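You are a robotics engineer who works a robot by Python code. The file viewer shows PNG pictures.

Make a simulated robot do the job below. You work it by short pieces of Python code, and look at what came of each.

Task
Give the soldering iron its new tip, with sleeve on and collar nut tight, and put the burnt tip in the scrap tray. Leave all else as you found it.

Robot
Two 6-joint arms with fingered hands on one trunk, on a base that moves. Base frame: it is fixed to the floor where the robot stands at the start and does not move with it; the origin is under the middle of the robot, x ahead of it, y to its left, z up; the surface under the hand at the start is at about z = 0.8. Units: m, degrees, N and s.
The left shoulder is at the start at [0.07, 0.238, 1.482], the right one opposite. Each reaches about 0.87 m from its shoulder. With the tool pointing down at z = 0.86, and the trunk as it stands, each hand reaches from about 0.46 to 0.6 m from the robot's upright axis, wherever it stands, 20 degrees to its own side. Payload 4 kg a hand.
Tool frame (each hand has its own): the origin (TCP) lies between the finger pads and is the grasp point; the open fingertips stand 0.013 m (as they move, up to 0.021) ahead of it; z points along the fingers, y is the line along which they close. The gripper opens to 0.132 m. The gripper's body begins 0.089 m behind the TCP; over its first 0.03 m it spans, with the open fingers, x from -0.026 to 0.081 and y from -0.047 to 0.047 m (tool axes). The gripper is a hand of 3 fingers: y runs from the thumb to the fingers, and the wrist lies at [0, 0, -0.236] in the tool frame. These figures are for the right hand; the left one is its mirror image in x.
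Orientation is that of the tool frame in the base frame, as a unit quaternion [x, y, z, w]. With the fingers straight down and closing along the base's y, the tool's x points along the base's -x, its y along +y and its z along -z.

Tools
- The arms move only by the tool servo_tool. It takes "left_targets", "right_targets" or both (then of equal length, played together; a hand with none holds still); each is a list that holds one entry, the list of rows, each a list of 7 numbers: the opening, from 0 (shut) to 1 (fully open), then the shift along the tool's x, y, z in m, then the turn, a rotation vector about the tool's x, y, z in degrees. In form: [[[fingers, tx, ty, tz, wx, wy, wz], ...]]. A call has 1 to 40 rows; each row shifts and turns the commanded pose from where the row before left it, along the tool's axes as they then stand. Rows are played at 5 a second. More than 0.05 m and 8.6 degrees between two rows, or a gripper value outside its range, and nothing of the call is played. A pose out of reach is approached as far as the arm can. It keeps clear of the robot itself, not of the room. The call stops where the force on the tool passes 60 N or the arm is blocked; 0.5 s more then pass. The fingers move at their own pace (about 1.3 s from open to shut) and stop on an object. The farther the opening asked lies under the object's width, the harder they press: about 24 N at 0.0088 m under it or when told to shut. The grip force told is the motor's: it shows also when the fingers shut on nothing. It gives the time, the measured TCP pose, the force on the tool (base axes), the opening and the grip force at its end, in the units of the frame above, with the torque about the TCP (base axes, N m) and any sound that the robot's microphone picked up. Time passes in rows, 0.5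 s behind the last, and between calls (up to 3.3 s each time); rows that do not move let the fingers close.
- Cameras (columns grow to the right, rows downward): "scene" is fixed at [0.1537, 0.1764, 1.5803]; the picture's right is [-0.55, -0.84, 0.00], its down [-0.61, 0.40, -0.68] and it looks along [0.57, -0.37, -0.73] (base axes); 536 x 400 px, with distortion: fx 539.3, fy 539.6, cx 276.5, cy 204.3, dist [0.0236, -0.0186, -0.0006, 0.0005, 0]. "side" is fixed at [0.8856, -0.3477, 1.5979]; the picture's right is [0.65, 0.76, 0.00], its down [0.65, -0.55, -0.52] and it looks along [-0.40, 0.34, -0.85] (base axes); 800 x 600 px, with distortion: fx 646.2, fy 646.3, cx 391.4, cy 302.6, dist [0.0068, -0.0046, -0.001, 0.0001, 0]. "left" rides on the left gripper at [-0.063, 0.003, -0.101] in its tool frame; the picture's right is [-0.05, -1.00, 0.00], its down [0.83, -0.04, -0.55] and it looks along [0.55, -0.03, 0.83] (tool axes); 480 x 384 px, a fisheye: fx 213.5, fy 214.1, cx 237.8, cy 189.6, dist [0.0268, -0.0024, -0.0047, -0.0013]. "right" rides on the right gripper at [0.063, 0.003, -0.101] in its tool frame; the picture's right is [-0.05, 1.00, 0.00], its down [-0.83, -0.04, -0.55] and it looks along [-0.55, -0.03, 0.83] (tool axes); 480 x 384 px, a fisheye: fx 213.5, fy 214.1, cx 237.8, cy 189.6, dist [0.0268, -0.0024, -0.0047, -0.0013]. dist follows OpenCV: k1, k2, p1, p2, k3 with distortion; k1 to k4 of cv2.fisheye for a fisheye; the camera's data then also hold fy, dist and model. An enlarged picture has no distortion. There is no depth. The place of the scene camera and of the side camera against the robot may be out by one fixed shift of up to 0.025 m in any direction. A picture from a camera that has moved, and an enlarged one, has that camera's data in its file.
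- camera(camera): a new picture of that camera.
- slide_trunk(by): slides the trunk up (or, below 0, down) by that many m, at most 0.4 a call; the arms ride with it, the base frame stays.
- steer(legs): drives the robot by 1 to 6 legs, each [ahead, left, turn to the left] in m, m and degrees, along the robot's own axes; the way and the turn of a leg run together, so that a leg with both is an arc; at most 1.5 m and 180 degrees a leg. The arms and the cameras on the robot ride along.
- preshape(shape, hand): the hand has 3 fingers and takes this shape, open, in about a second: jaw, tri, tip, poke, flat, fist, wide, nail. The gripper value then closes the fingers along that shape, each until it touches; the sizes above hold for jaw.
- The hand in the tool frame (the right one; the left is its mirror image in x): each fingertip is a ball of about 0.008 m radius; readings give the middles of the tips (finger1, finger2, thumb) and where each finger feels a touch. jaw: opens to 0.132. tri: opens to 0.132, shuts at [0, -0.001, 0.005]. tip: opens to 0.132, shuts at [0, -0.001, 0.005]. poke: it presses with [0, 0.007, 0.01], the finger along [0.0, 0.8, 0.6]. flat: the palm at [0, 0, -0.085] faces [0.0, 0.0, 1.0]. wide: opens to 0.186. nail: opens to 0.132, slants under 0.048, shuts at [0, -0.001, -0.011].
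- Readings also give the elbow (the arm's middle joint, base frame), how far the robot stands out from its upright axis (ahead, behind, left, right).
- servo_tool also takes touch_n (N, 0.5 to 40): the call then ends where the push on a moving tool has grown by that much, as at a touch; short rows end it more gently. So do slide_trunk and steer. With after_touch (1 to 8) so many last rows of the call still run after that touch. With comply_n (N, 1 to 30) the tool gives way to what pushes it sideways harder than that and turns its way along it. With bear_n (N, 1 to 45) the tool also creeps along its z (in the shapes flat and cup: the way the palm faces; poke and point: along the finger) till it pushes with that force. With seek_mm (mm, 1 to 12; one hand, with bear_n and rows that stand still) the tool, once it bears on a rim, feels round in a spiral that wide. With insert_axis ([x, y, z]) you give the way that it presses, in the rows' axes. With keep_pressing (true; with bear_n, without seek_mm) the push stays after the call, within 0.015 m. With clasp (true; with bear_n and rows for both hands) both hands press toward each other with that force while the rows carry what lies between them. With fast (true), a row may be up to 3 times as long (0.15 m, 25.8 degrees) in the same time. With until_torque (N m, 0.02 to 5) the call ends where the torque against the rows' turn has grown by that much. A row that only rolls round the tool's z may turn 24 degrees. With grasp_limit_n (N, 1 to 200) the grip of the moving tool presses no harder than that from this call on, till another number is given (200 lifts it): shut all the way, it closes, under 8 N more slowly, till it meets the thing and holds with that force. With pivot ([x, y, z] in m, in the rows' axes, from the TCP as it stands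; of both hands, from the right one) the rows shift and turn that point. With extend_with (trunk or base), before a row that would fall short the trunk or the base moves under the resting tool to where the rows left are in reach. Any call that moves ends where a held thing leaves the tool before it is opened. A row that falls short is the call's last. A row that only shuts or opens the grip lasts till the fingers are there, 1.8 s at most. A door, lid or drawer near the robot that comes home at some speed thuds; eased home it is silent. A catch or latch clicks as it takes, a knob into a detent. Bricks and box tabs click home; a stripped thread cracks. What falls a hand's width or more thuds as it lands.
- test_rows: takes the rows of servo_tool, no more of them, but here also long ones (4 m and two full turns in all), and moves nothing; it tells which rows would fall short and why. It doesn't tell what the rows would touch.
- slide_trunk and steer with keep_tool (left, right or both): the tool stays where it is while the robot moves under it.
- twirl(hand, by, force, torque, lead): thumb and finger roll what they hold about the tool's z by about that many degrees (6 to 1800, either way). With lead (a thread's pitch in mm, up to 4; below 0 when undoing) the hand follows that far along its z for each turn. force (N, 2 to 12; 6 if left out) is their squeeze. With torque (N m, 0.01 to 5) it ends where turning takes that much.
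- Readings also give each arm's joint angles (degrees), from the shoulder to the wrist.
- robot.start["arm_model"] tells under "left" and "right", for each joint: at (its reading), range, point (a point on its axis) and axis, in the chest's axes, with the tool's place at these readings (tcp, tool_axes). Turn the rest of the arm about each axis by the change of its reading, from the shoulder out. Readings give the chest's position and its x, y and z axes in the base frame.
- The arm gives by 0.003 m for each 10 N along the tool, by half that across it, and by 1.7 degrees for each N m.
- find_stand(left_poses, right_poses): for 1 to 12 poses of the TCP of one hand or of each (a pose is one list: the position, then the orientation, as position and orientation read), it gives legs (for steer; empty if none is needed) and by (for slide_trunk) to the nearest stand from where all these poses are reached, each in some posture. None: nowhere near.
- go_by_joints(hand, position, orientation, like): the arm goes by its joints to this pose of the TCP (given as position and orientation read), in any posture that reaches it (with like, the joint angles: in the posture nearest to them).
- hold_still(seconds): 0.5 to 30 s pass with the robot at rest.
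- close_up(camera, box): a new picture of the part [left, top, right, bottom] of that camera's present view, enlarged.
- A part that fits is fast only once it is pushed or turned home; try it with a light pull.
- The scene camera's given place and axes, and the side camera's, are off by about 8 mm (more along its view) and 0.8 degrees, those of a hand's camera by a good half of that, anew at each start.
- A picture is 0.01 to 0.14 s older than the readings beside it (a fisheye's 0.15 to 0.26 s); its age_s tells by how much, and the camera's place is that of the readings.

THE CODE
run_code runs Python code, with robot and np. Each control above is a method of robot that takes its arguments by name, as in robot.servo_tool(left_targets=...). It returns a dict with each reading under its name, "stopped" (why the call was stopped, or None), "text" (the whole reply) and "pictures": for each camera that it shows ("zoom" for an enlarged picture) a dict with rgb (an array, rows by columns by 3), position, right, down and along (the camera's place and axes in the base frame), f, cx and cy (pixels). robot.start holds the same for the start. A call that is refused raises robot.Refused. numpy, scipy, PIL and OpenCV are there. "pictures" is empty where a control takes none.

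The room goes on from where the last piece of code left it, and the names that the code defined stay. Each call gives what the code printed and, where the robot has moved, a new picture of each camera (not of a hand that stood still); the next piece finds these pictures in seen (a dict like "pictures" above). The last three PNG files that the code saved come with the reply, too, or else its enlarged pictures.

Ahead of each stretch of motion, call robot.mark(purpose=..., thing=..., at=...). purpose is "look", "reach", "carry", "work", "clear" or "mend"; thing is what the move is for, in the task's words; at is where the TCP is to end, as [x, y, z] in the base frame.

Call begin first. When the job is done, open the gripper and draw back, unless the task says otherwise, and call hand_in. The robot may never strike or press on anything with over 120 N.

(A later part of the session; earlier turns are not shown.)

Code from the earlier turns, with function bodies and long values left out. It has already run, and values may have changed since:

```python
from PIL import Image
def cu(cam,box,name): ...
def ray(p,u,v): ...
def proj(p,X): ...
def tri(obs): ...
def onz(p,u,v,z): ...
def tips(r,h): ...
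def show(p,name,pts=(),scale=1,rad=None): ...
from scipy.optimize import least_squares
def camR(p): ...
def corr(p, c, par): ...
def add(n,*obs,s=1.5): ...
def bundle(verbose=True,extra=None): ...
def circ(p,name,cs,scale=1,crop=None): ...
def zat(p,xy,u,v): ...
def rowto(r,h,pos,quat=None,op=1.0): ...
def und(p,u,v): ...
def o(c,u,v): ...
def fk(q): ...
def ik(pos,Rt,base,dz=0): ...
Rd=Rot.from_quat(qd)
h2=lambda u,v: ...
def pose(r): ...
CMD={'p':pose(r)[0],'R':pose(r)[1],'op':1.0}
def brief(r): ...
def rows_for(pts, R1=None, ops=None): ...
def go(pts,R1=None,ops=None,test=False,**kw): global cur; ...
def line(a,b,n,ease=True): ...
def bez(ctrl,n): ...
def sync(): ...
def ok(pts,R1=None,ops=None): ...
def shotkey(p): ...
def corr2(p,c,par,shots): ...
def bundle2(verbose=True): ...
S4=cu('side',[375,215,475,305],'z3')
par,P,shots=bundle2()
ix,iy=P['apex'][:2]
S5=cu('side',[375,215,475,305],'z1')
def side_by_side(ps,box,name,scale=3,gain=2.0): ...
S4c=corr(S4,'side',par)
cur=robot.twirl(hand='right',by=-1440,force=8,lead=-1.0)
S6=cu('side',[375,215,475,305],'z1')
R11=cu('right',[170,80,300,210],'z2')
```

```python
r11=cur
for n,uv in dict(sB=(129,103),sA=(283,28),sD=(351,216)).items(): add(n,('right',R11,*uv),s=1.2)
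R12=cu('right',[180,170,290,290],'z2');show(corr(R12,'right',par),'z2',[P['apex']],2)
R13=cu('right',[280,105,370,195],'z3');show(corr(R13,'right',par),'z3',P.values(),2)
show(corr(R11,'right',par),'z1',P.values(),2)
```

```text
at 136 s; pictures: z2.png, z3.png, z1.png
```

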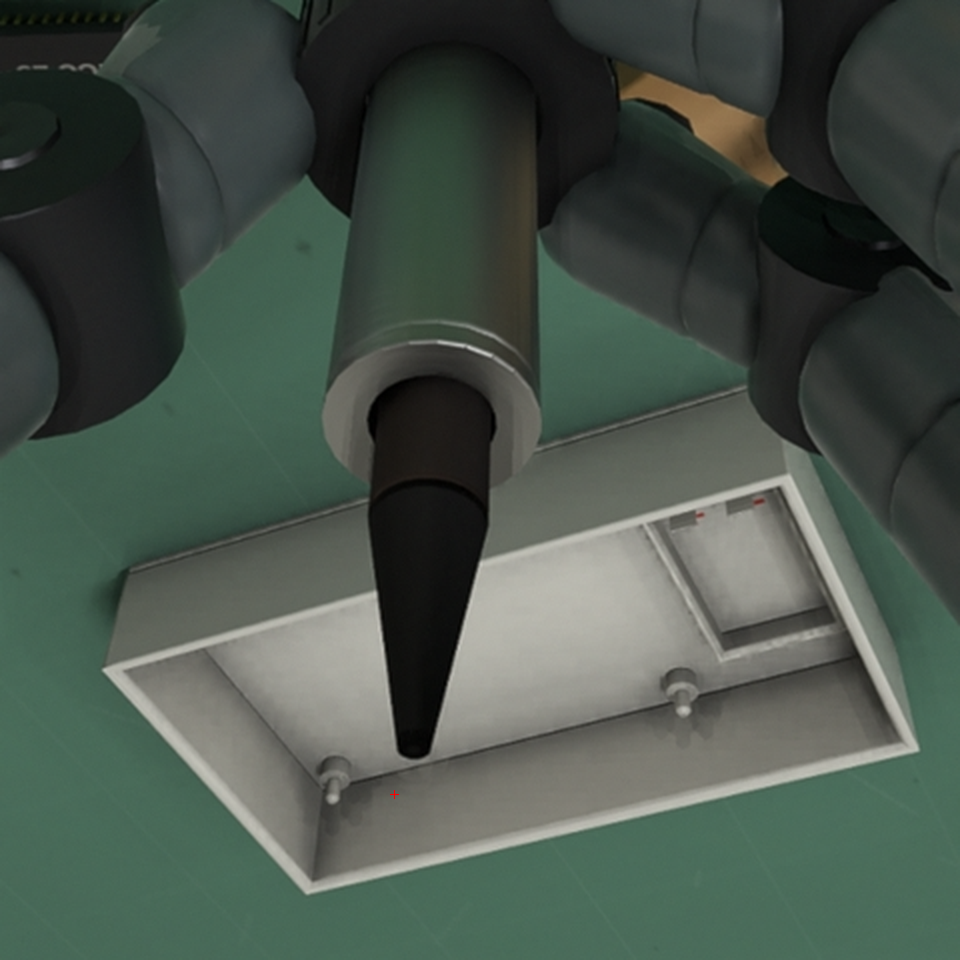

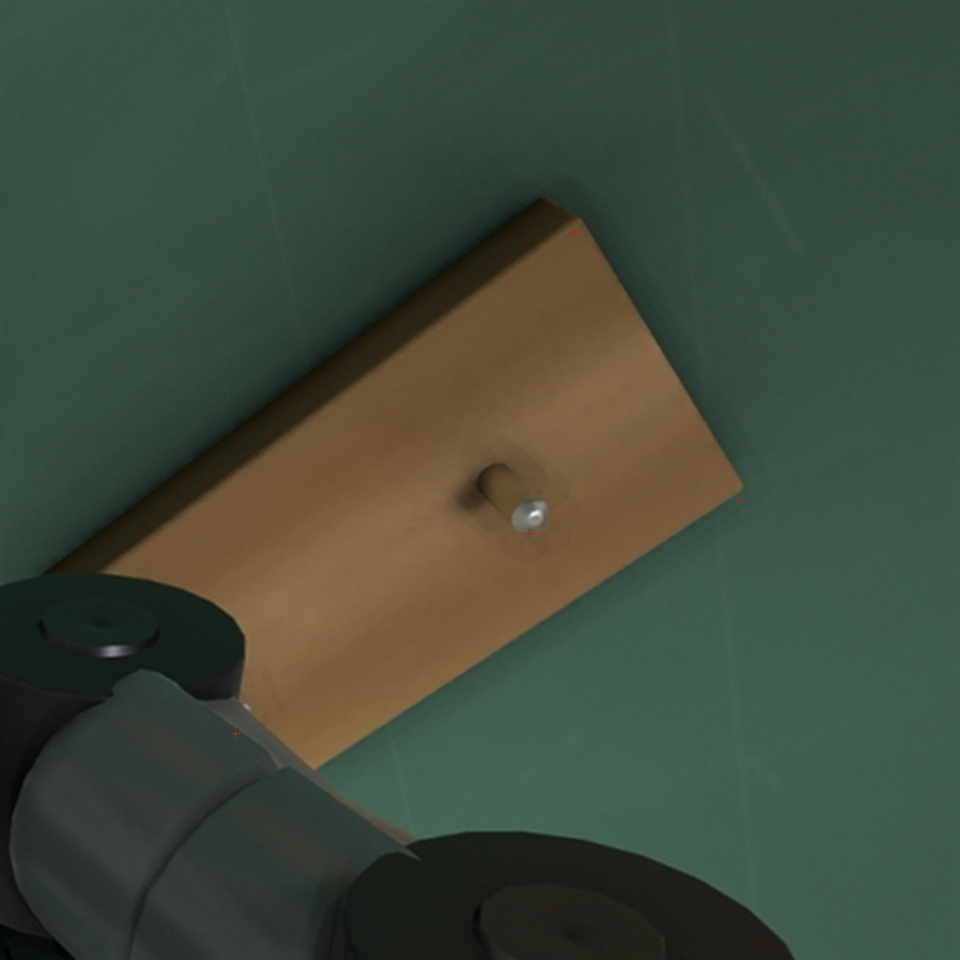

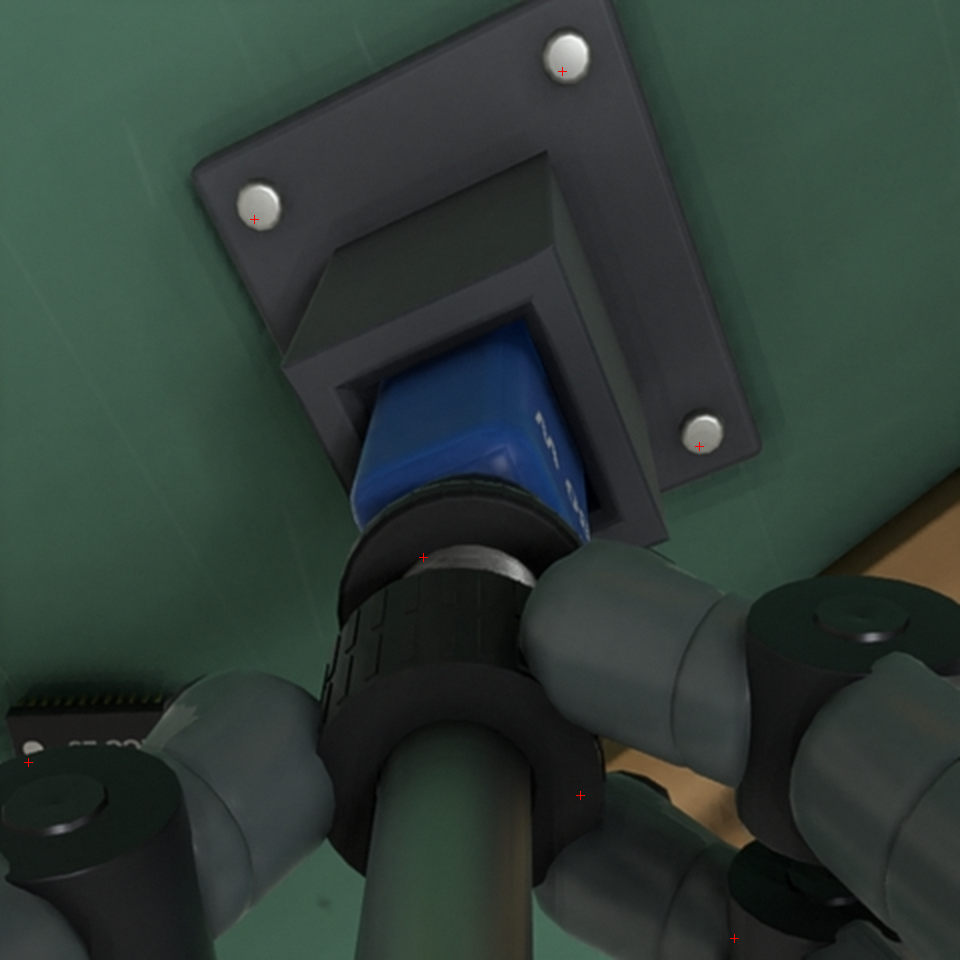

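```python
add('mcu',('right',R11,*h2(33,749)),s=1.5)
for n,uv in dict(peg3=(533,516),b2=(579,219),b1=(742,487)).items(): add(n,('right',R13,*h2(*uv)),s=2)
add('apex',('right',R12,*h2(414,745)),s=5)
par,P,shots=bundle2()
ix,iy=P['apex'][:2]
pt=np.array(cur['right_position'])+shots[shotkey(R11)][:3];print(pt)
def fitcircle(obs,x0,r=None):
    # obs: (pic,u,v) points on one horizontal circle; returns x,y,z,r
    def f(x):
        rr=x[3] if r is None else r
        out=[]
        for p,u,v in obs:
            X=onz(p,u,v,x[2]);out.append((np.hypot(*(X[:2]-x[:2]))-rr)*1000)
        return out
    s=least_squares(f,list(x0)+([.01] if r is None else []),x_scale=.001);return s.x,np.round(s.fun,2)
q=corr2(R11,'right',par,shots);s6=corr(S6,'side',par)
def sb(u,v,k=1): return (295+(u-510*k+.5)/3-.5,150+(v+.5)/3-.5)
ob=[(q,*h2(*uv)) for uv in[(322,760),(370,692),(455,663),(520,675),(604,790),(560,868),(350,862)]]+[(s6,*sb(*uv)) for uv in[(596,440),(650,545),(780,590),(830,589),(1006,430),(960,325),(660,305)]]
print(fitcircle(ob,[ix,iy,.947]))
```

```text
cost 24.53983295229797 n 158 shift [-0.0008  0.0025 -0.0127]
scene [-2.4785 15.0861 10.1499] [-0.3888  0.348  -0.4733] [2.8395 3.0736 2.454 ]
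side [1.1593 6.2242 4.1498] [-0.0999 -0.2708 -0.2484] [1.87   1.8754 1.8339]
right [ 4.2403 -0.1527 -0.8998] [ 0.0128 -0.0347 -0.6123] [0.6385 0.7721 0.8011]
left [ 0.9491  3.6975 -6.8244] [-0.137  -0.2096  0.2294] [1.3932 1.1675 1.0836]
shot [-0.5518 -0.2275 -0.6187] [-0.113   0.0465  0.1175]
shot [-0.0686  1.0717 -0.4758] [ 0.1151  0.0403 -0.0029]
shot [ 0.4709 -0.278   0.4447] [-0.1033 -0.0233 -0.0003]
shot [0.5114 0.5288 0.9552] [0.0504 0.0072 0.032 ]
shot [-0.4793 -0.1086 -0.2771] [-0.0211 -0.0165 -0.0353]
apex [ 0.5635 -0.0285  1.0019] [0.4678 0.4874 0.8524]
b1 [0.4201 0.0337 0.8135] [0.7894 0.676  1.3416]
b2 [ 0.4449 -0.0087  0.8135] [0.7165 0.61   1.3274]
b3 [0.565  0.0615 0.8135] [0.6503 0.6793 1.3256]
b4 [0.5399 0.1041 0.8135] [0.6871 0.7451 1.3347]
mcu [0.6715 0.0332 0.8096] [0.6685 0.7058 1.3496]
newapex [0.5313 0.0705 0.8678] [0.5832 0.6116 1.1649]
peg2 [0.4925 0.0475 0.8275] [0.649  0.6295 1.276 ]
peg3 [0.4538 0.0248 0.8276] [0.6742 0.6018 1.272 ]
sA [ 0.5438 -0.0643  0.812 ] [0.5949 0.5447 1.2569]
sB [ 0.5948 -0.0544  0.812 ] [0.6155 0.5763 1.2592]
sC [0.5831 0.0063 0.812 ] [0.6139 0.5978 1.2609]
sD [ 0.5321 -0.0035  0.8119] [0.5937 0.5593 1.2546]
[ 0.5656 -0.0253  0.9466]
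(array([ 0.5638, -0.0269,  0.9461,  0.0123]), array([-0.44, -0.59, -0.3 , -0.23,  0.05, -0.07,  0.4 ,  0.36,  0.79,  0.16,  0.04,  0.03, -0.13, -0.09]))
at 136 s; pictures: none, as the robot has not moved
```

```python
CMD['p']=pt.copy();CMD['R']=pose(cur)[1];CMD['op']=0.0
nutoff=CMD['R'].inv().apply(np.array([0.5638,-0.0269,0.9461])-pt);print(nutoff)
tx,ty=pt[0]-.0003,pt[1]-.0016
robot.mark(purpose='carry',thing='collar nut',at=[float(P['peg3'][0]),float(P['peg3'][1]),0.832])
go([[tx,ty,pt[2]+d] for d in(.001,.004,.009,.015,.021,.027)],None,0.0,grasp_limit_n=7)
S7=cu('side',[375,215,475,305],'z1')
side_by_side([S4,S7],(295,100,465,490),'z1',2)
R14=cu('right',[170,80,300,230],'z2')
```

```text
[0.0019 0.0015 0.0004]
stopped: None
   clock: 137.9
   right_position: [0.5647, -0.029, 0.9719]
   right_orientation: [-0.643, 0.766, 0.001, 0.009]
   right_wrist_force: [-0.1, -0.1, -0.5]
   right_wrist_torque: [0.02, 0.06, -0.02]
   right_width: 0.0176
   right_finger_force: 6.0
   right_fingertips: [[0.0117, 0.0147, 0.0054], [-0.0119, 0.0138, 0.0049], [-0.0005, -0.0174, 0.0038]]
   right_touch: [[0.0076, 0.0116, 0.0048], [-0.0078, 0.0086, 0.0056], [0.0012, -0.012, 0.0043]]
   right_joint angles: [12.4, 13.9, 0.0, 87.6, 14.2, -99.2, -147.8]
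   right joints allow a turn about the tool's z of: [320.0, -20.0]
at 138 s; pictures: scene, right, side, z1.png, z2.png
```

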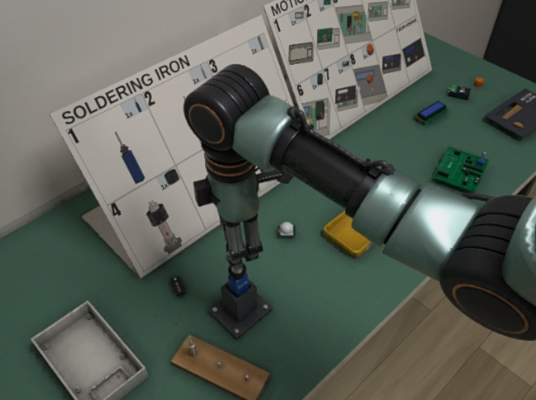

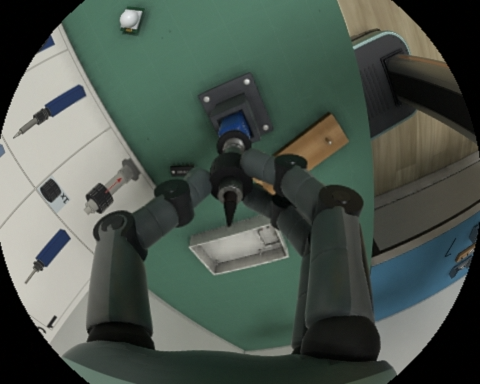

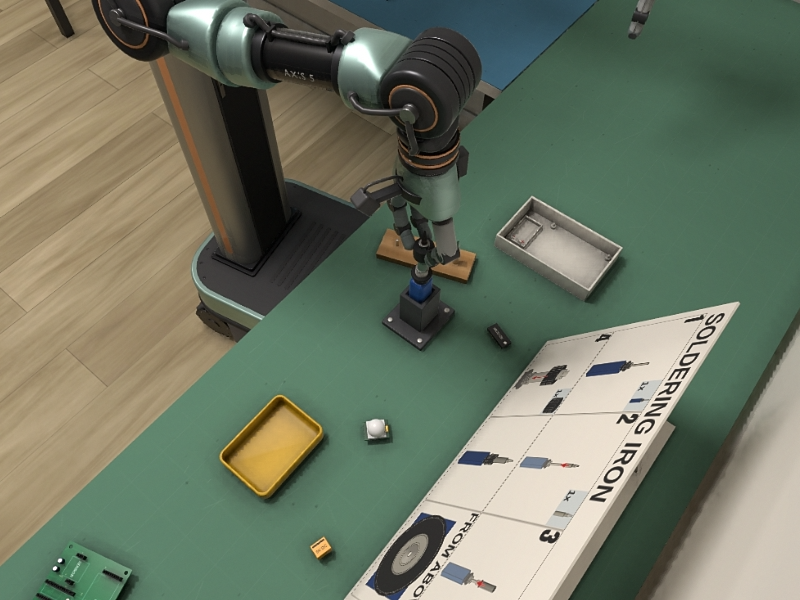

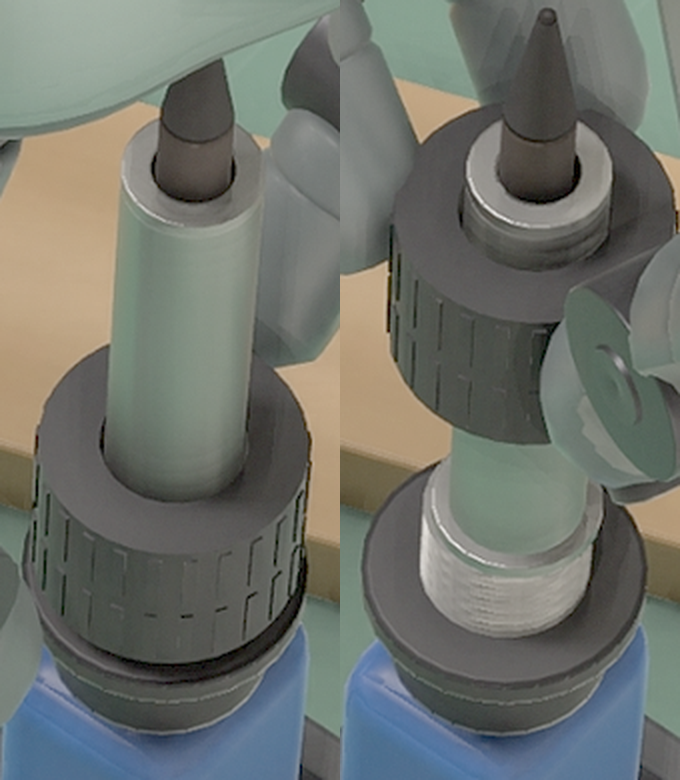

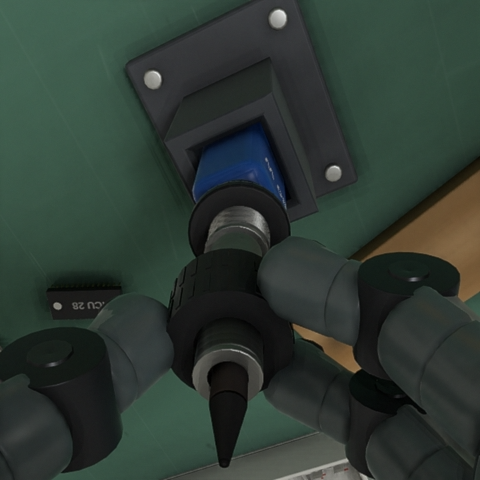

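```python
def rows_multi(segs):
    # segs: list of (pts,R1,ops)
    save=dict(CMD);rows=[]
    for pts,R1,ops in segs:
        rr,p,R,op=rows_for(pts,R1,ops);rows+=rr;CMD.update(p=p,R=R,op=op)
    end=dict(CMD);CMD.update(save);return rows,end
def run(segs,check=True,**kw):
    global cur
    rows,end=rows_multi(segs)
    if check:
        t=robot.test_rows(right_targets=[rows])['text']
        if 'fall short' in t: print('NOT RUN',t);return None
    cur=robot.servo_tool(right_targets=[rows],**kw)
    CMD.update(end);brief(cur);print('CMD',CMD['p']);return cur
CMD['p']=(CMD['p']+np.array(cur['right_position']))/2
a=CMD['p'].copy();g=P['peg3'][:2]-Rd.apply(nutoff)[:2]
up=[[a[0],a[1],z] for z in(.980,.990,1.002,1.016,1.028)]
arc=bez([up[-1],[.53,-.012,1.045],[g[0],g[1],1.02],[g[0],g[1],.93],[g[0],g[1],.865]],11)
down=[[g[0],g[1],z] for z in(.849,.840)]
print(np.array(arc))
run([(up,None,0.),(arc,Rd,0.),(down,None,0.)])
S8=cu('side',[365,200,455,290],'z1')
R15=cu('right',[170,100,300,230],'z2')
```

```text
[[ 0.5507 -0.0213  1.032 ]
 [ 0.5343 -0.0137  1.0316]
 [ 0.5175 -0.0058  1.0266]
 [ 0.5015  0.0017  1.017 ]
 [ 0.4873  0.0084  1.003 ]
 [ 0.4756  0.0139  0.9852]
 [ 0.4667  0.0181  0.964 ]
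 [ 0.4607  0.0209  0.9404]
 [ 0.4573  0.0226  0.9152]
 [ 0.456   0.0232  0.8896]
 [ 0.4557  0.0233  0.865 ]]
stopped: None
   clock: 141.9
   right_position: [0.4551, 0.0243, 0.8419]
   right_orientation: [-0.004, 1.0, -0.001, 0.0]
   right_wrist_force: [-0.1, 0.6, 0.3]
   right_wrist_torque: [0.01, -0.01, 0.01]
   right_width: 0.0176
   right_finger_force: 7.5
   right_fingertips: [[0.0117, 0.0147, 0.0054], [-0.0119, 0.0138, 0.0049], [-0.0005, -0.0174, 0.0038]]
   right_touch: [[0.0073, 0.0101, 0.0054], [-0.0075, 0.0089, 0.0043], [0.0012, -0.0108, 0.0033]]
   right_joint angles: [-0.1, -0.5, 0.0, 80.6, -0.5, -80.5, -67.7]
   right joints allow a turn about the tool's z of: [240.0, -100.0]
CMD [0.4557 0.0233 0.84  ]
at 142 s; pictures: scene, right, side, z1.png, z2.png
```

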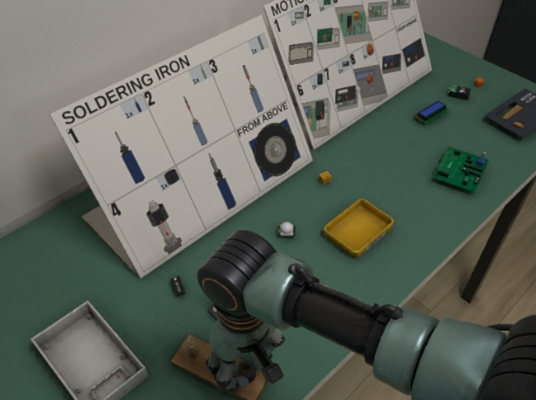

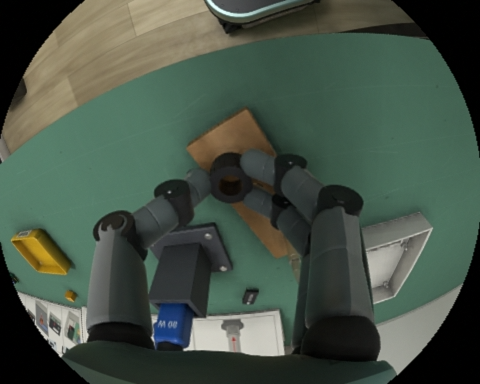

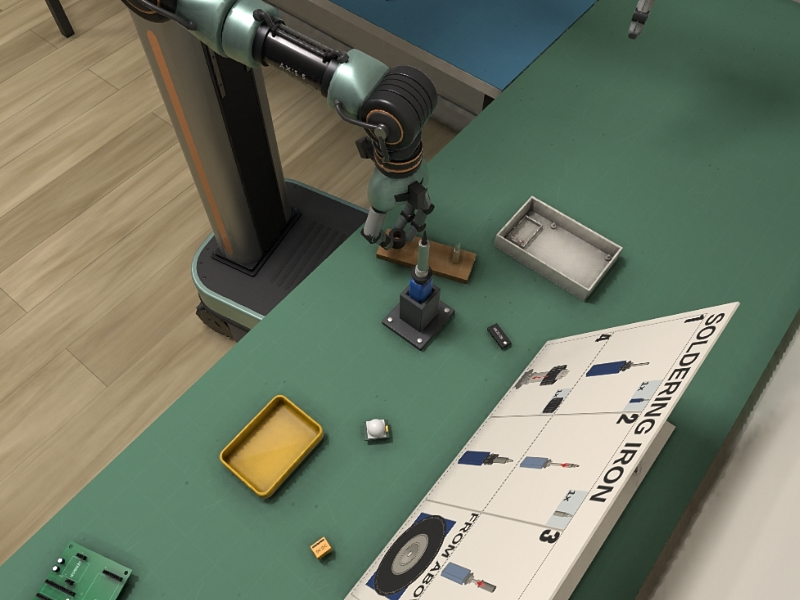

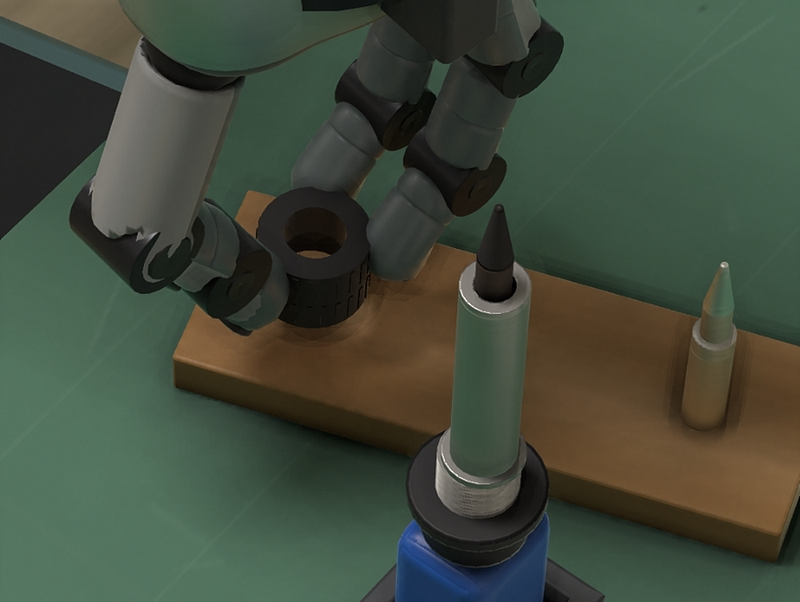

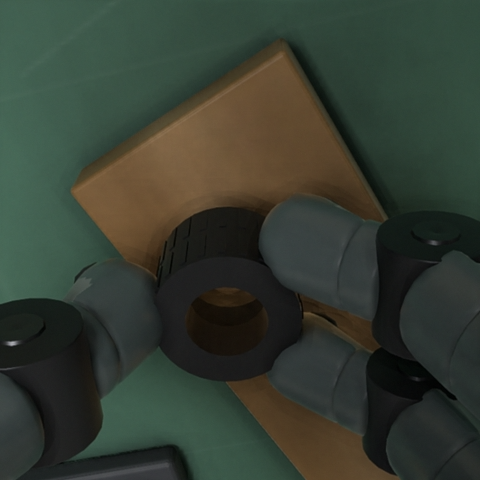

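```python
a=CMD['p'].copy()
run([([[a[0],a[1],a[2]-.002*k] for k in range(1,7)],None,0.)],touch_n=2.0)
```

```text
stopped: stopped in row 6 (right hand): the force on the tool changed by as much as was asked; the commanded pose now lies on the row's line, as far along as the tool got
   clock: 143.9
   right_position: [0.454, 0.0229, 0.8299]
   right_orientation: [0.0, 1.0, 0.0, -0.002]
   right_wrist_force: [0.0, -0.1, 0.4]
   right_wrist_torque: [0.04, 0.0, -0.02]
   right_width: 0.0167
   right_finger_force: 5.1
   right_fingertips: [[0.0117, 0.0147, 0.0054], [-0.0119, 0.0138, 0.0049], [-0.0005, -0.0174, 0.0038]]
   right_touch: [[0.0074, 0.0107, 0.0044], [-0.0079, 0.0092, 0.005], [0.0006, -0.0119, 0.0037]]
   right_joint angles: [0.4, -0.5, 0.0, 78.0, -0.5, -78.4, -67.2]
   right joints allow a turn about the tool's z of: [240.0, -100.0]
   stopped in row 6 (right hand): the force on the tool changed by as much as was asked; the commanded pose now lies on the row's line, as far along as the tool got
CMD [0.4557 0.0233 0.828 ]
at 144 s; pictures: scene, right, side
```

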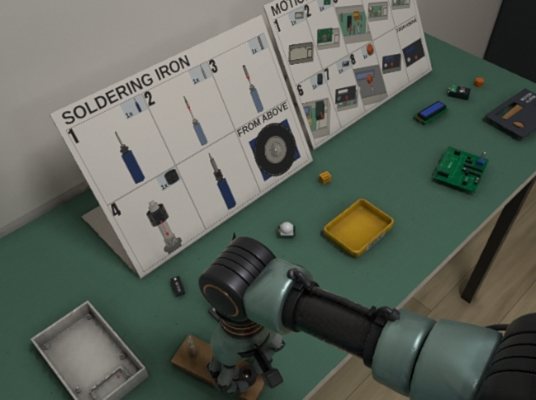

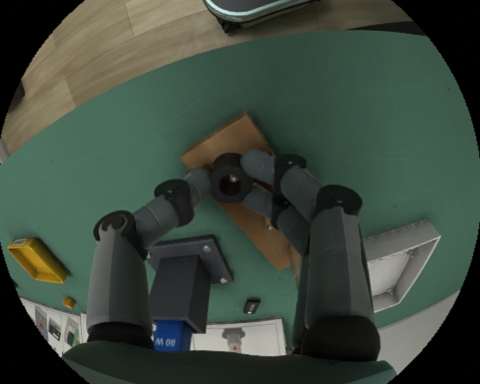

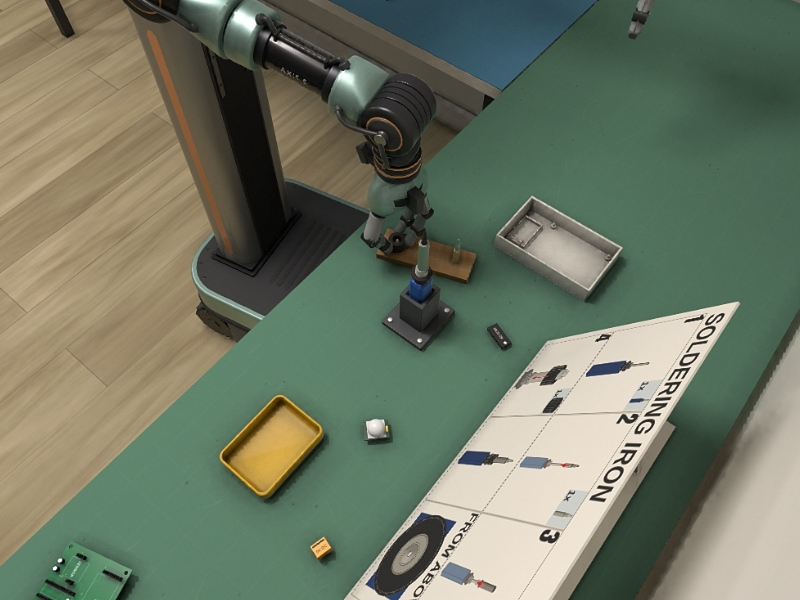

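```python
NUTPARK=np.array(cur['right_position'])
CMD['p']=np.array([0.4551,0.0233,0.8297])
a=CMD['p'].copy()
robot.mark(purpose='clear',thing='collar nut',at=[float(a[0]),float(a[1]),0.86])
run([([a],None,.25),([[a[0],a[1],z] for z in(.838,.856)],None,.25)])
g=np.array([ix,iy-.0022,.9735])
robot.mark(purpose='reach',thing='sleeve',at=list(map(float,g)))
arc=bez([CMD['p'],[a[0],a[1],.94],[.48,g[1],.99],[.53,g[1],.978],[.55,g[1],.974],g],9)
print(np.array(arc))
run([(arc,None,[.25]*7+[.22,.18])])
S9=cu('side',[375,205,475,295],'z1');show(corr(S9,'side',par),'z1',tips(cur,'right'),1,rad=.008)
R16=cu('right',[170,80,300,230],'z2');show(corr(R16,'right',par),'z2',P.values(),2)
```

```text
stopped: None
   clock: 146.4
   right_position: [0.4546, 0.0224, 0.8559]
   right_orientation: [0.0, 1.0, -0.001, -0.002]
   right_wrist_force: [0.5, 0.3, -0.5]
   right_wrist_torque: [0.01, -0.03, -0.01]
   right_width: 0.033
   right_finger_force: 0.0
   right_fingertips: [[0.012, 0.0239, 0.0052], [-0.013, 0.0243, 0.0044], [0.0001, -0.0254, 0.0037]]
   right_joint angles: [-0.7, -0.5, 0.0, 84.1, -0.5, -83.4, -67.2]
   right joints allow a turn about the tool's z of: [240.0, -100.0]
CMD [0.4551 0.0233 0.856 ]
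[[ 0.4581  0.018   0.8982]
 [ 0.4668  0.0066  0.9306]
 [ 0.48   -0.0058  0.9532]
 [ 0.496  -0.0164  0.9671]
 [ 0.513  -0.0239  0.9739]
 [ 0.5294 -0.0283  0.976 ]
 [ 0.5436 -0.0302  0.9755]
 [ 0.5549 -0.0307  0.9742]
 [ 0.5635 -0.0307  0.9735]]
stopped: None
   clock: 148.8
   right_position: [0.564, -0.0299, 0.9734]
   right_orientation: [0.0, 1.0, -0.001, -0.002]
   right_wrist_force: [0.6, 0.0, -0.9]
   right_wrist_torque: [-0.02, -0.01, 0.0]
   right_width: 0.0251
   right_finger_force: 0.0
   right_fingertips: [[0.0119, 0.0205, 0.0052], [-0.0126, 0.0211, 0.0055], [0.0002, -0.0213, 0.0037]]
   right_joint angles: [13.1, 13.8, 0.0, 86.8, 13.6, -100.1, -68.1]
   right joints allow a turn about the tool's z of: [240.0, -100.0]
CMD [ 0.5635 -0.0307  0.9735]
at 149 s; pictures: scene, right, side, z1.png, z2.png
```

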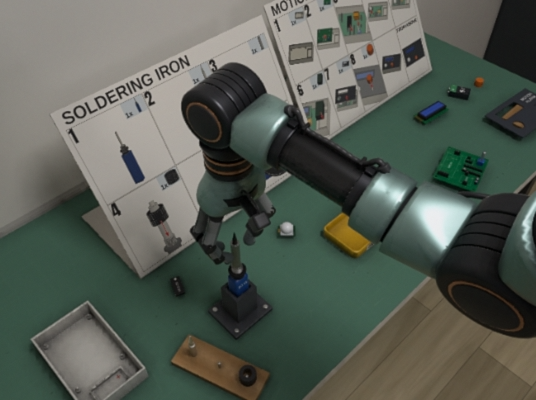

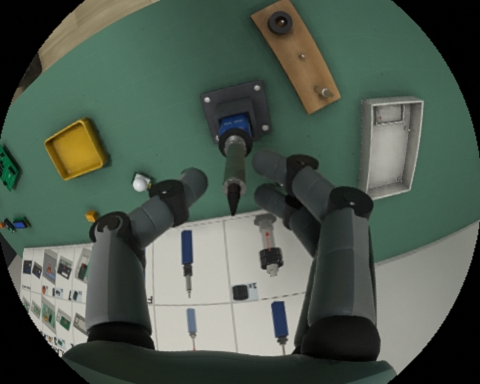

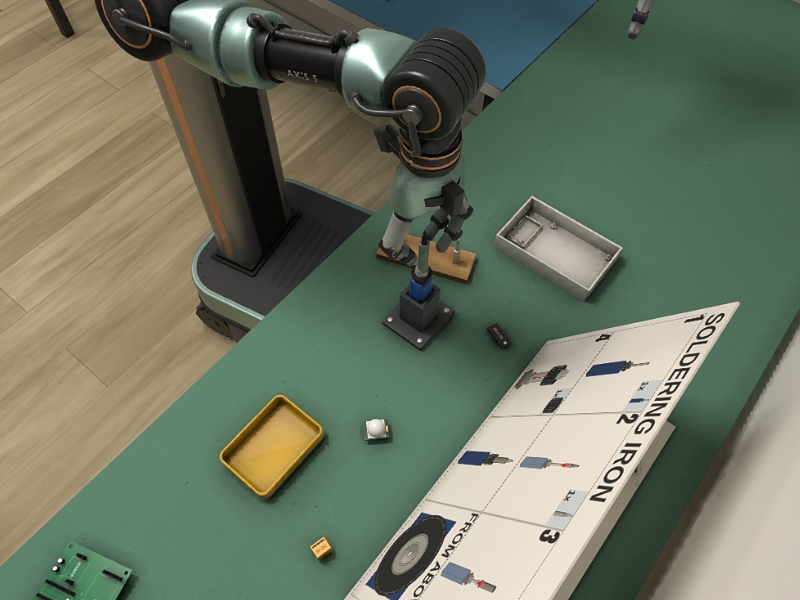

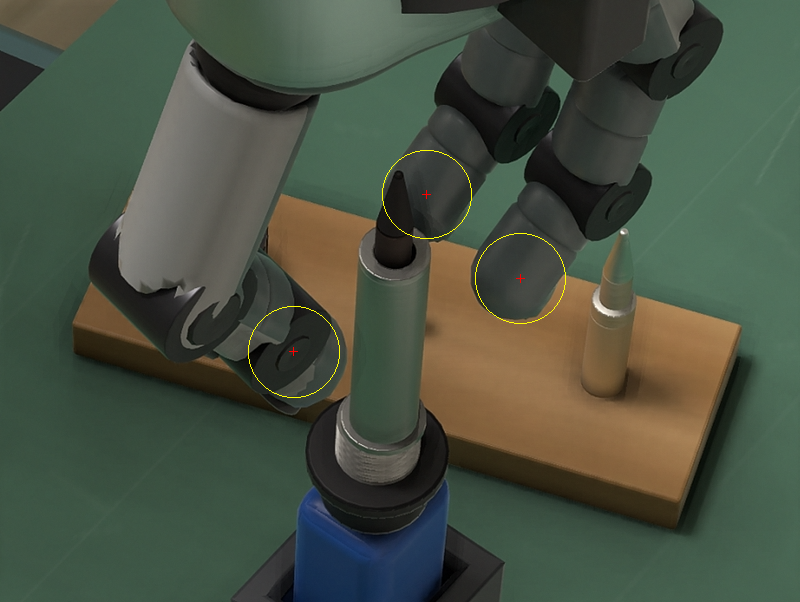

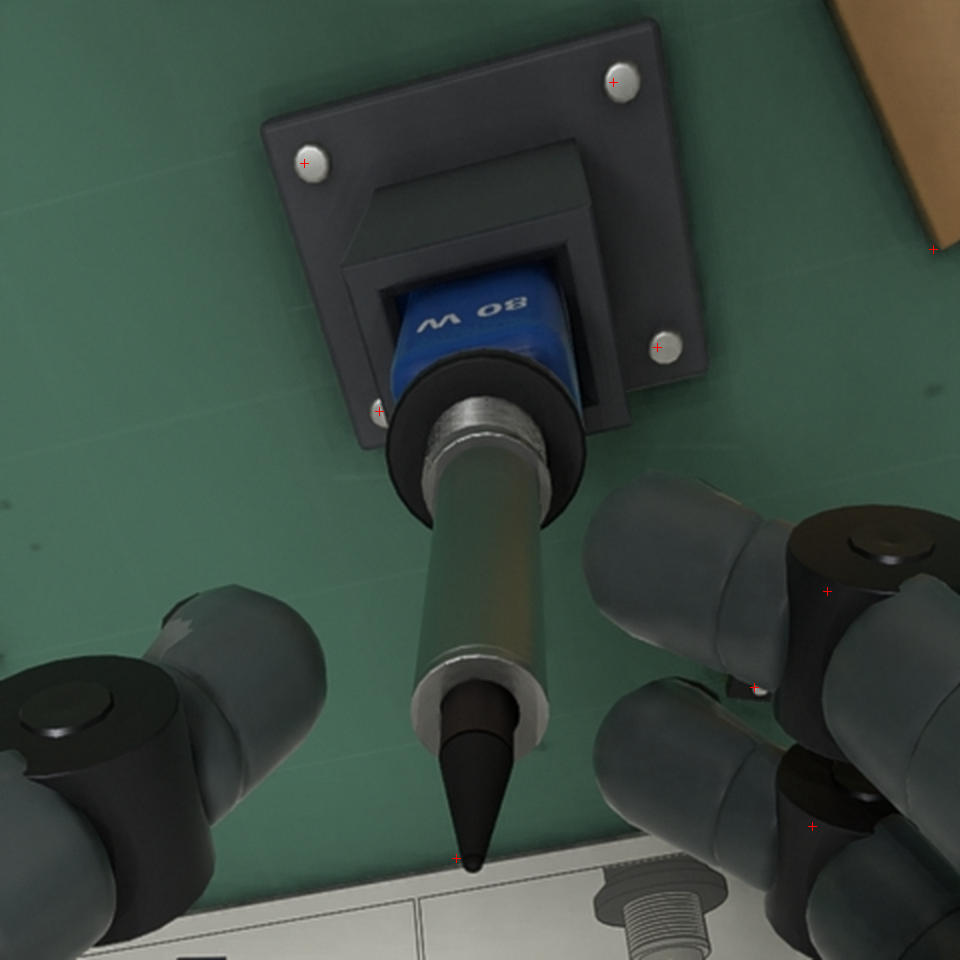

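```python
r16=cur
run([([CMD['p']],None,0.)],grasp_limit_n=5)
S10=cu('side',[375,205,475,295],'z1')
R17=cu('right',[170,80,300,230],'z2');show(corr(R17,'right',par),'z2',P.values(),2)
```

```text
stopped: None
   clock: 150.1
   right_position: [0.5637, -0.0303, 0.9732]
   right_orientation: [0.0, 1.0, -0.001, -0.002]
   right_wrist_force: [0.0, -0.9, 0.7]
   right_mean force: [-0.05, -0.11, 0.13]
   right_wrist_torque: [0.01, 0.03, -0.03]
   right_width: 0.0019
   right_finger_force: 2.8
   right_fingertips: [[0.0119, 0.0072, 0.0052], [-0.0121, 0.01, 0.0048], [0.0001, -0.0105, 0.0043]]
   right_touch: [[0.0045, 0.0058, 0.0054], [-0.0058, 0.0059, 0.0044], [-0.0012, -0.0027, 0.004]]
   right_joint angles: [13.1, 13.8, 0.0, 86.8, 13.7, -100.1, -68.1]
   right joints allow a turn about the tool's z of: [240.0, -100.0]
CMD [ 0.5635 -0.0307  0.9735]
at 150 s; pictures: scene, right, side, z1.png, z2.png
```

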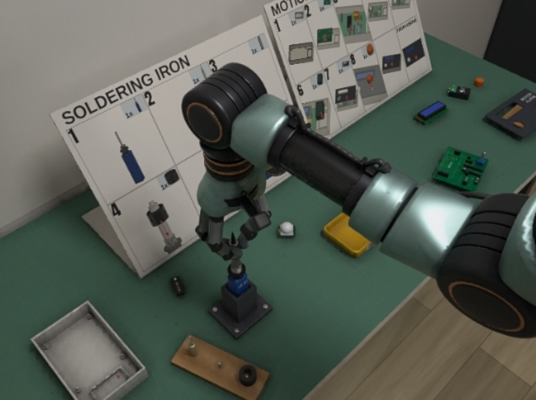

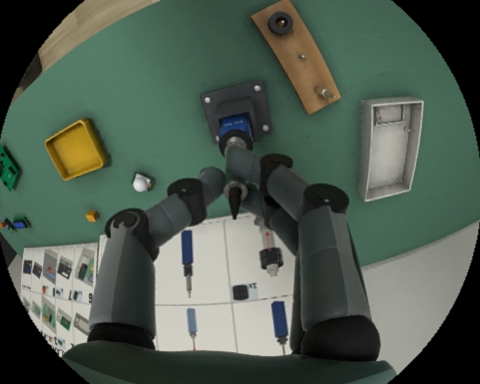

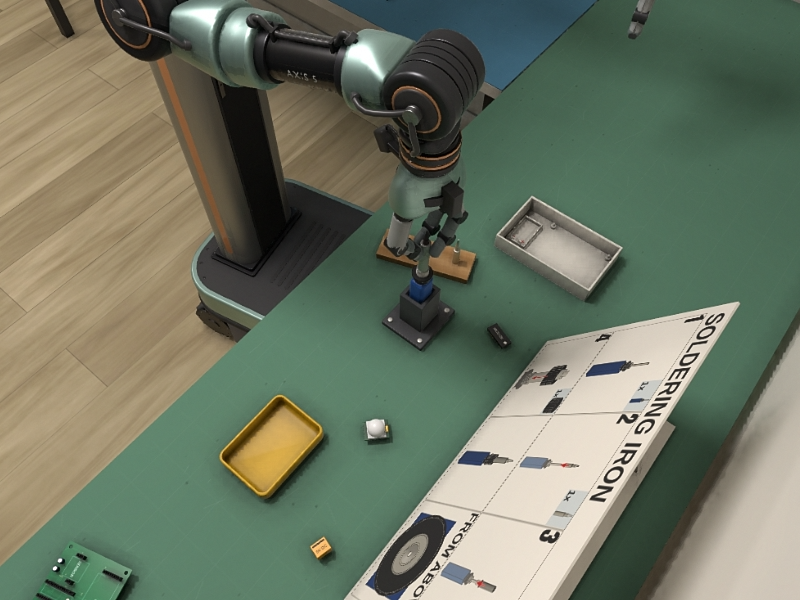

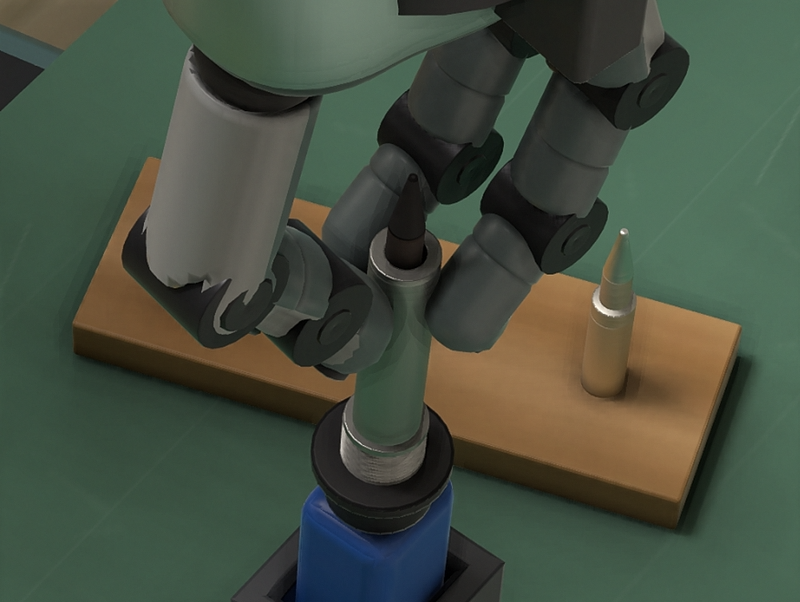

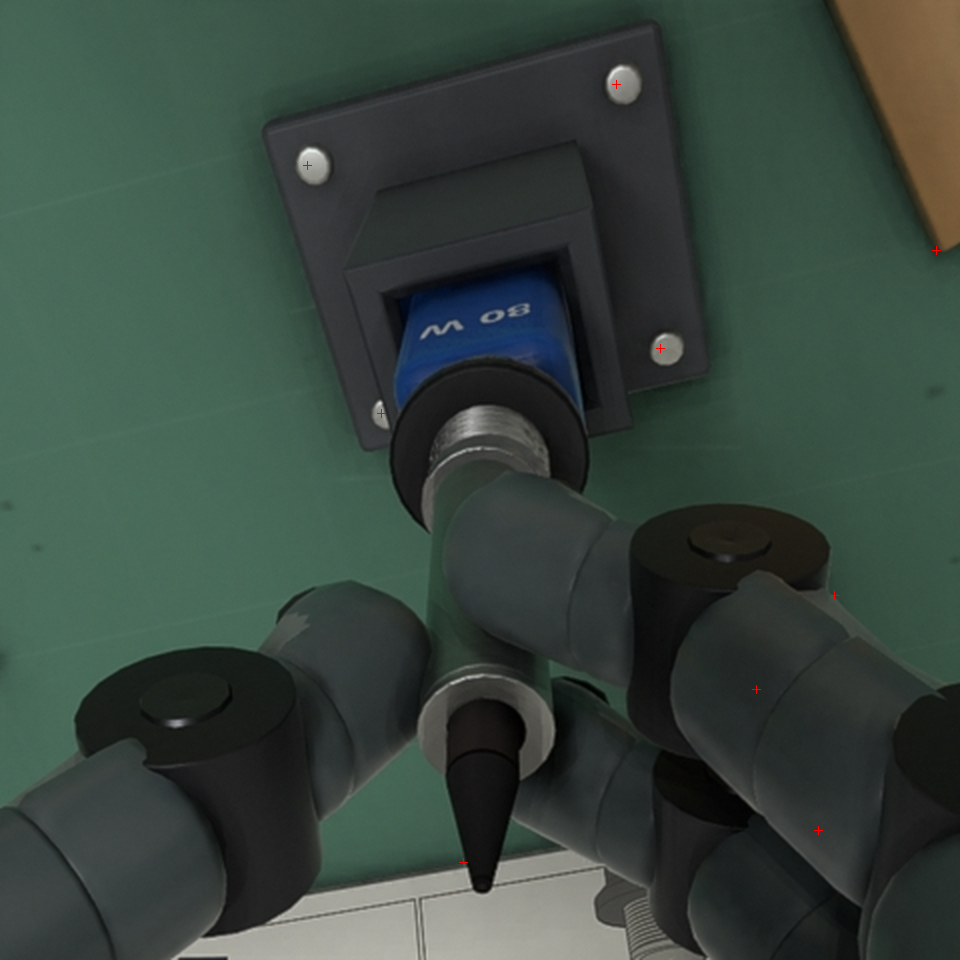

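```python
a=CMD['p'].copy();g=P['peg2']
robot.mark(purpose='carry',thing='sleeve',at=[float(g[0]),float(g[1]-.003),0.856])
run([([[a[0]-dx,a[1]-dx*.25,a[2]+d] for dx,d in((.001,.001),(.0018,.004),(.002,.009),(.002,.016),(.002,.024),(.002,.032))],None,0.)],grasp_limit_n=5)
S11=cu('side',[375,205,475,295],'z1')
R18=cu('right',[170,80,300,230],'z2');show(corr(R18,'right',par),'z2',P.values(),2)
```

```text
stopped: None
   clock: 152.0
   right_position: [0.5611, -0.0315, 1.0052]
   right_orientation: [0.0, 1.0, 0.0, -0.002]
   right_wrist_force: [0.1, 1.0, 0.3]
   right_wrist_torque: [-0.01, -0.02, 0.01]
   right_width: 0.0011
   right_finger_force: 3.7
   right_fingertips: [[0.0121, 0.006, 0.0049], [-0.0121, 0.01, 0.0048], [-0.0006, -0.0098, 0.0036]]
   right_touch: [[0.0048, 0.0056, 0.0049], [-0.0063, 0.0072, 0.0046], [-0.0007, -0.0012, 0.0047]]
   right_joint angles: [13.4, 14.9, 0.0, 92.3, 15.0, -105.6, -66.7]
   right joints allow a turn about the tool's z of: [240.0, -100.0]
CMD [ 0.5615 -0.0312  1.0055]
at 152 s; pictures: scene, right, side, z1.png, z2.png
```

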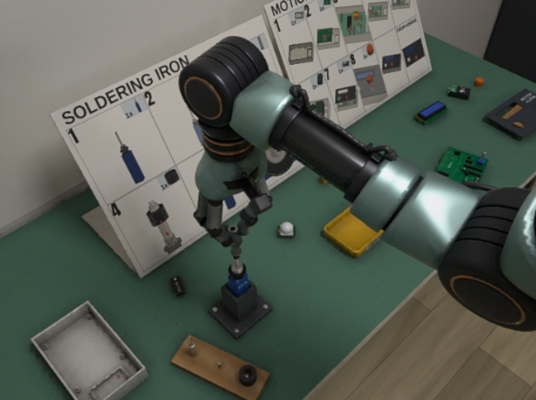

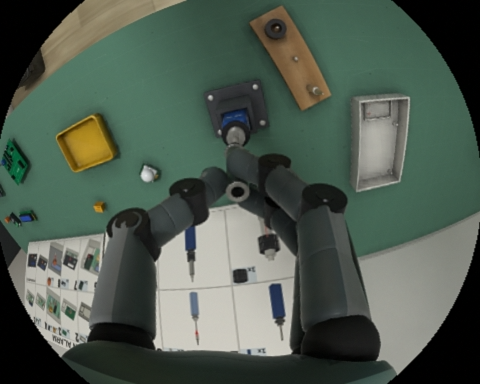

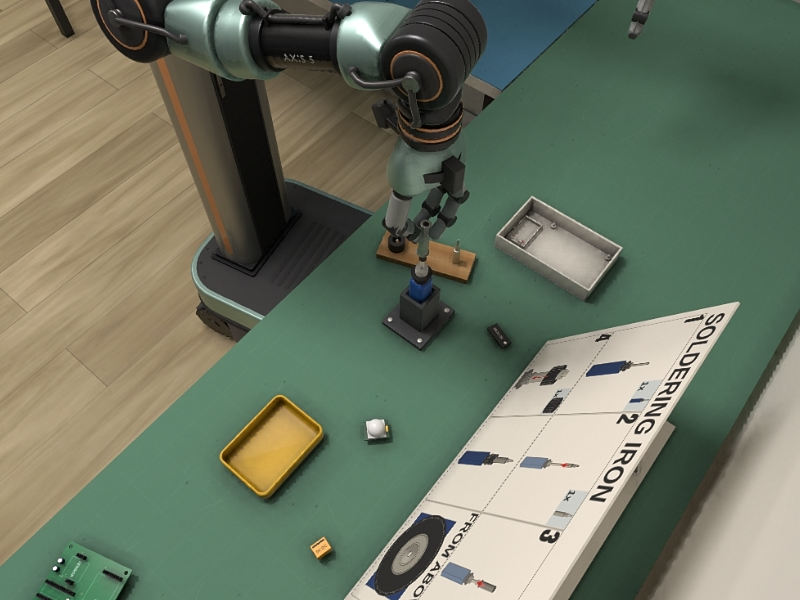

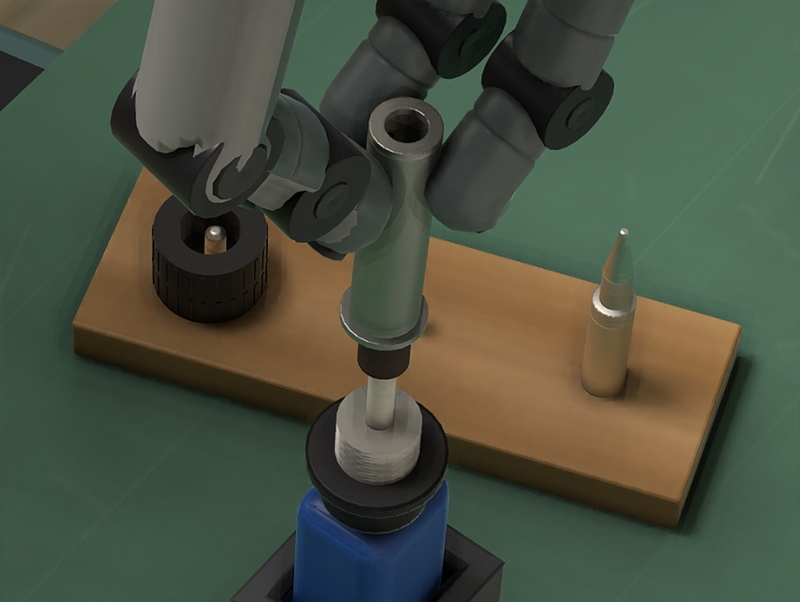

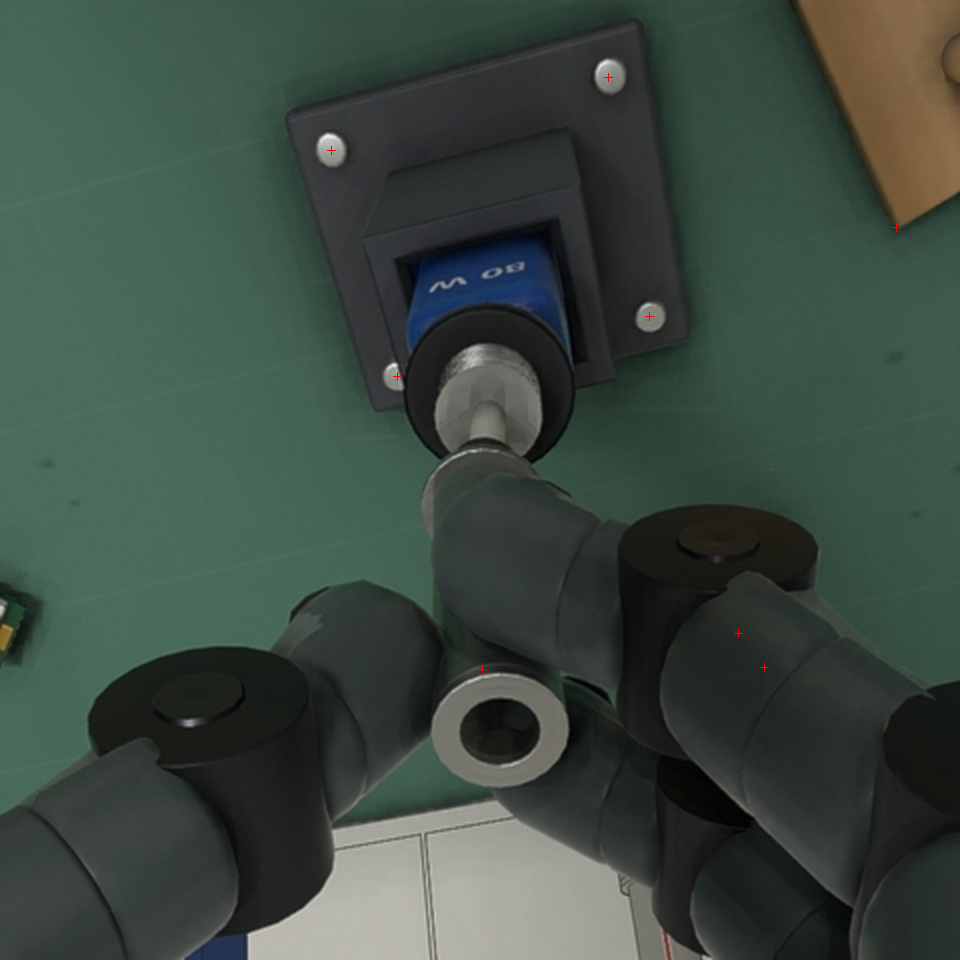

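```python
r18=cur
q=corr(R18,'right',par);s=corr(S11,'side',par)
print('top',tri([(q,*h2(500,729)),(s,405.5,126)]),'flange by side',zat(s,[ix,iy],384,314))
CMD['p']=(CMD['p']+np.array(cur['right_position']))/2
a=CMD['p'].copy();g=P['peg2'][:2]-np.array([.0022,.0028])
up=[[a[0],a[1],z] for z in(1.013,1.024,1.037,1.051)]
arc=bez([up[-1],[.558,.0,1.066],[.52,.05,1.02],[g[0],g[1],.96],[g[0],g[1],.90]],9)
down=[[g[0],g[1],z] for z in(.885,.877)]
print(np.array(arc))
run([(up,None,0.),(arc,None,0.),(down,None,0.)],grasp_limit_n=4)
S12=cu('side',[380,195,470,285],'z1')
R19=cu('right',[170,80,300,230],'z2');show(corr(R19,'right',par),'z2',P.values(),2)
C3=cu('scene',[170,315,272,400],'z3')
```

```text
top (array([ 0.5631, -0.0268,  1.0129]), [0.1, 0.1]) flange by side (np.float64(0.9604875478013712), np.float64(0.0001792976319740941))
[[ 0.5575 -0.0164  1.0534]
 [ 0.5499 -0.0009  1.0482]
 [ 0.5399  0.0136  1.0369]
 [ 0.5286  0.0258  1.0206]
 [ 0.5172  0.035   1.0005]
 [ 0.5067  0.0409  0.9775]
 [ 0.4981  0.0439  0.9526]
 [ 0.4924  0.0448  0.9266]
 [ 0.4903  0.0447  0.9   ]]
stopped: None
   clock: 155.4
   right_position: [0.49, 0.0453, 0.877]
   right_orientation: [0.0, 1.0, -0.001, -0.002]
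   right_wrist_force: [-0.7, -0.1, 0.1]
   right_wrist_torque: [0.0, -0.03, -0.01]
   right_width: 0.0011
   right_finger_force: 2.8
   right_fingertips: [[0.0121, 0.006, 0.0049], [-0.0121, 0.01, 0.0048], [-0.0006, -0.0098, 0.0036]]
   right_touch: [[0.0045, 0.0062, 0.0045], [-0.006, 0.0067, 0.0051], [-0.0011, -0.0016, 0.0041]]
   right_joint angles: [6.0, -1.4, 0.0, 80.2, -1.4, -86.3, -67.0]
   right joints allow a turn about the tool's z of: [240.0, -100.0]
CMD [0.4903 0.0447 0.877 ]
at 155 s; pictures: scene, right, side, z1.png, z2.png, z3.png
```

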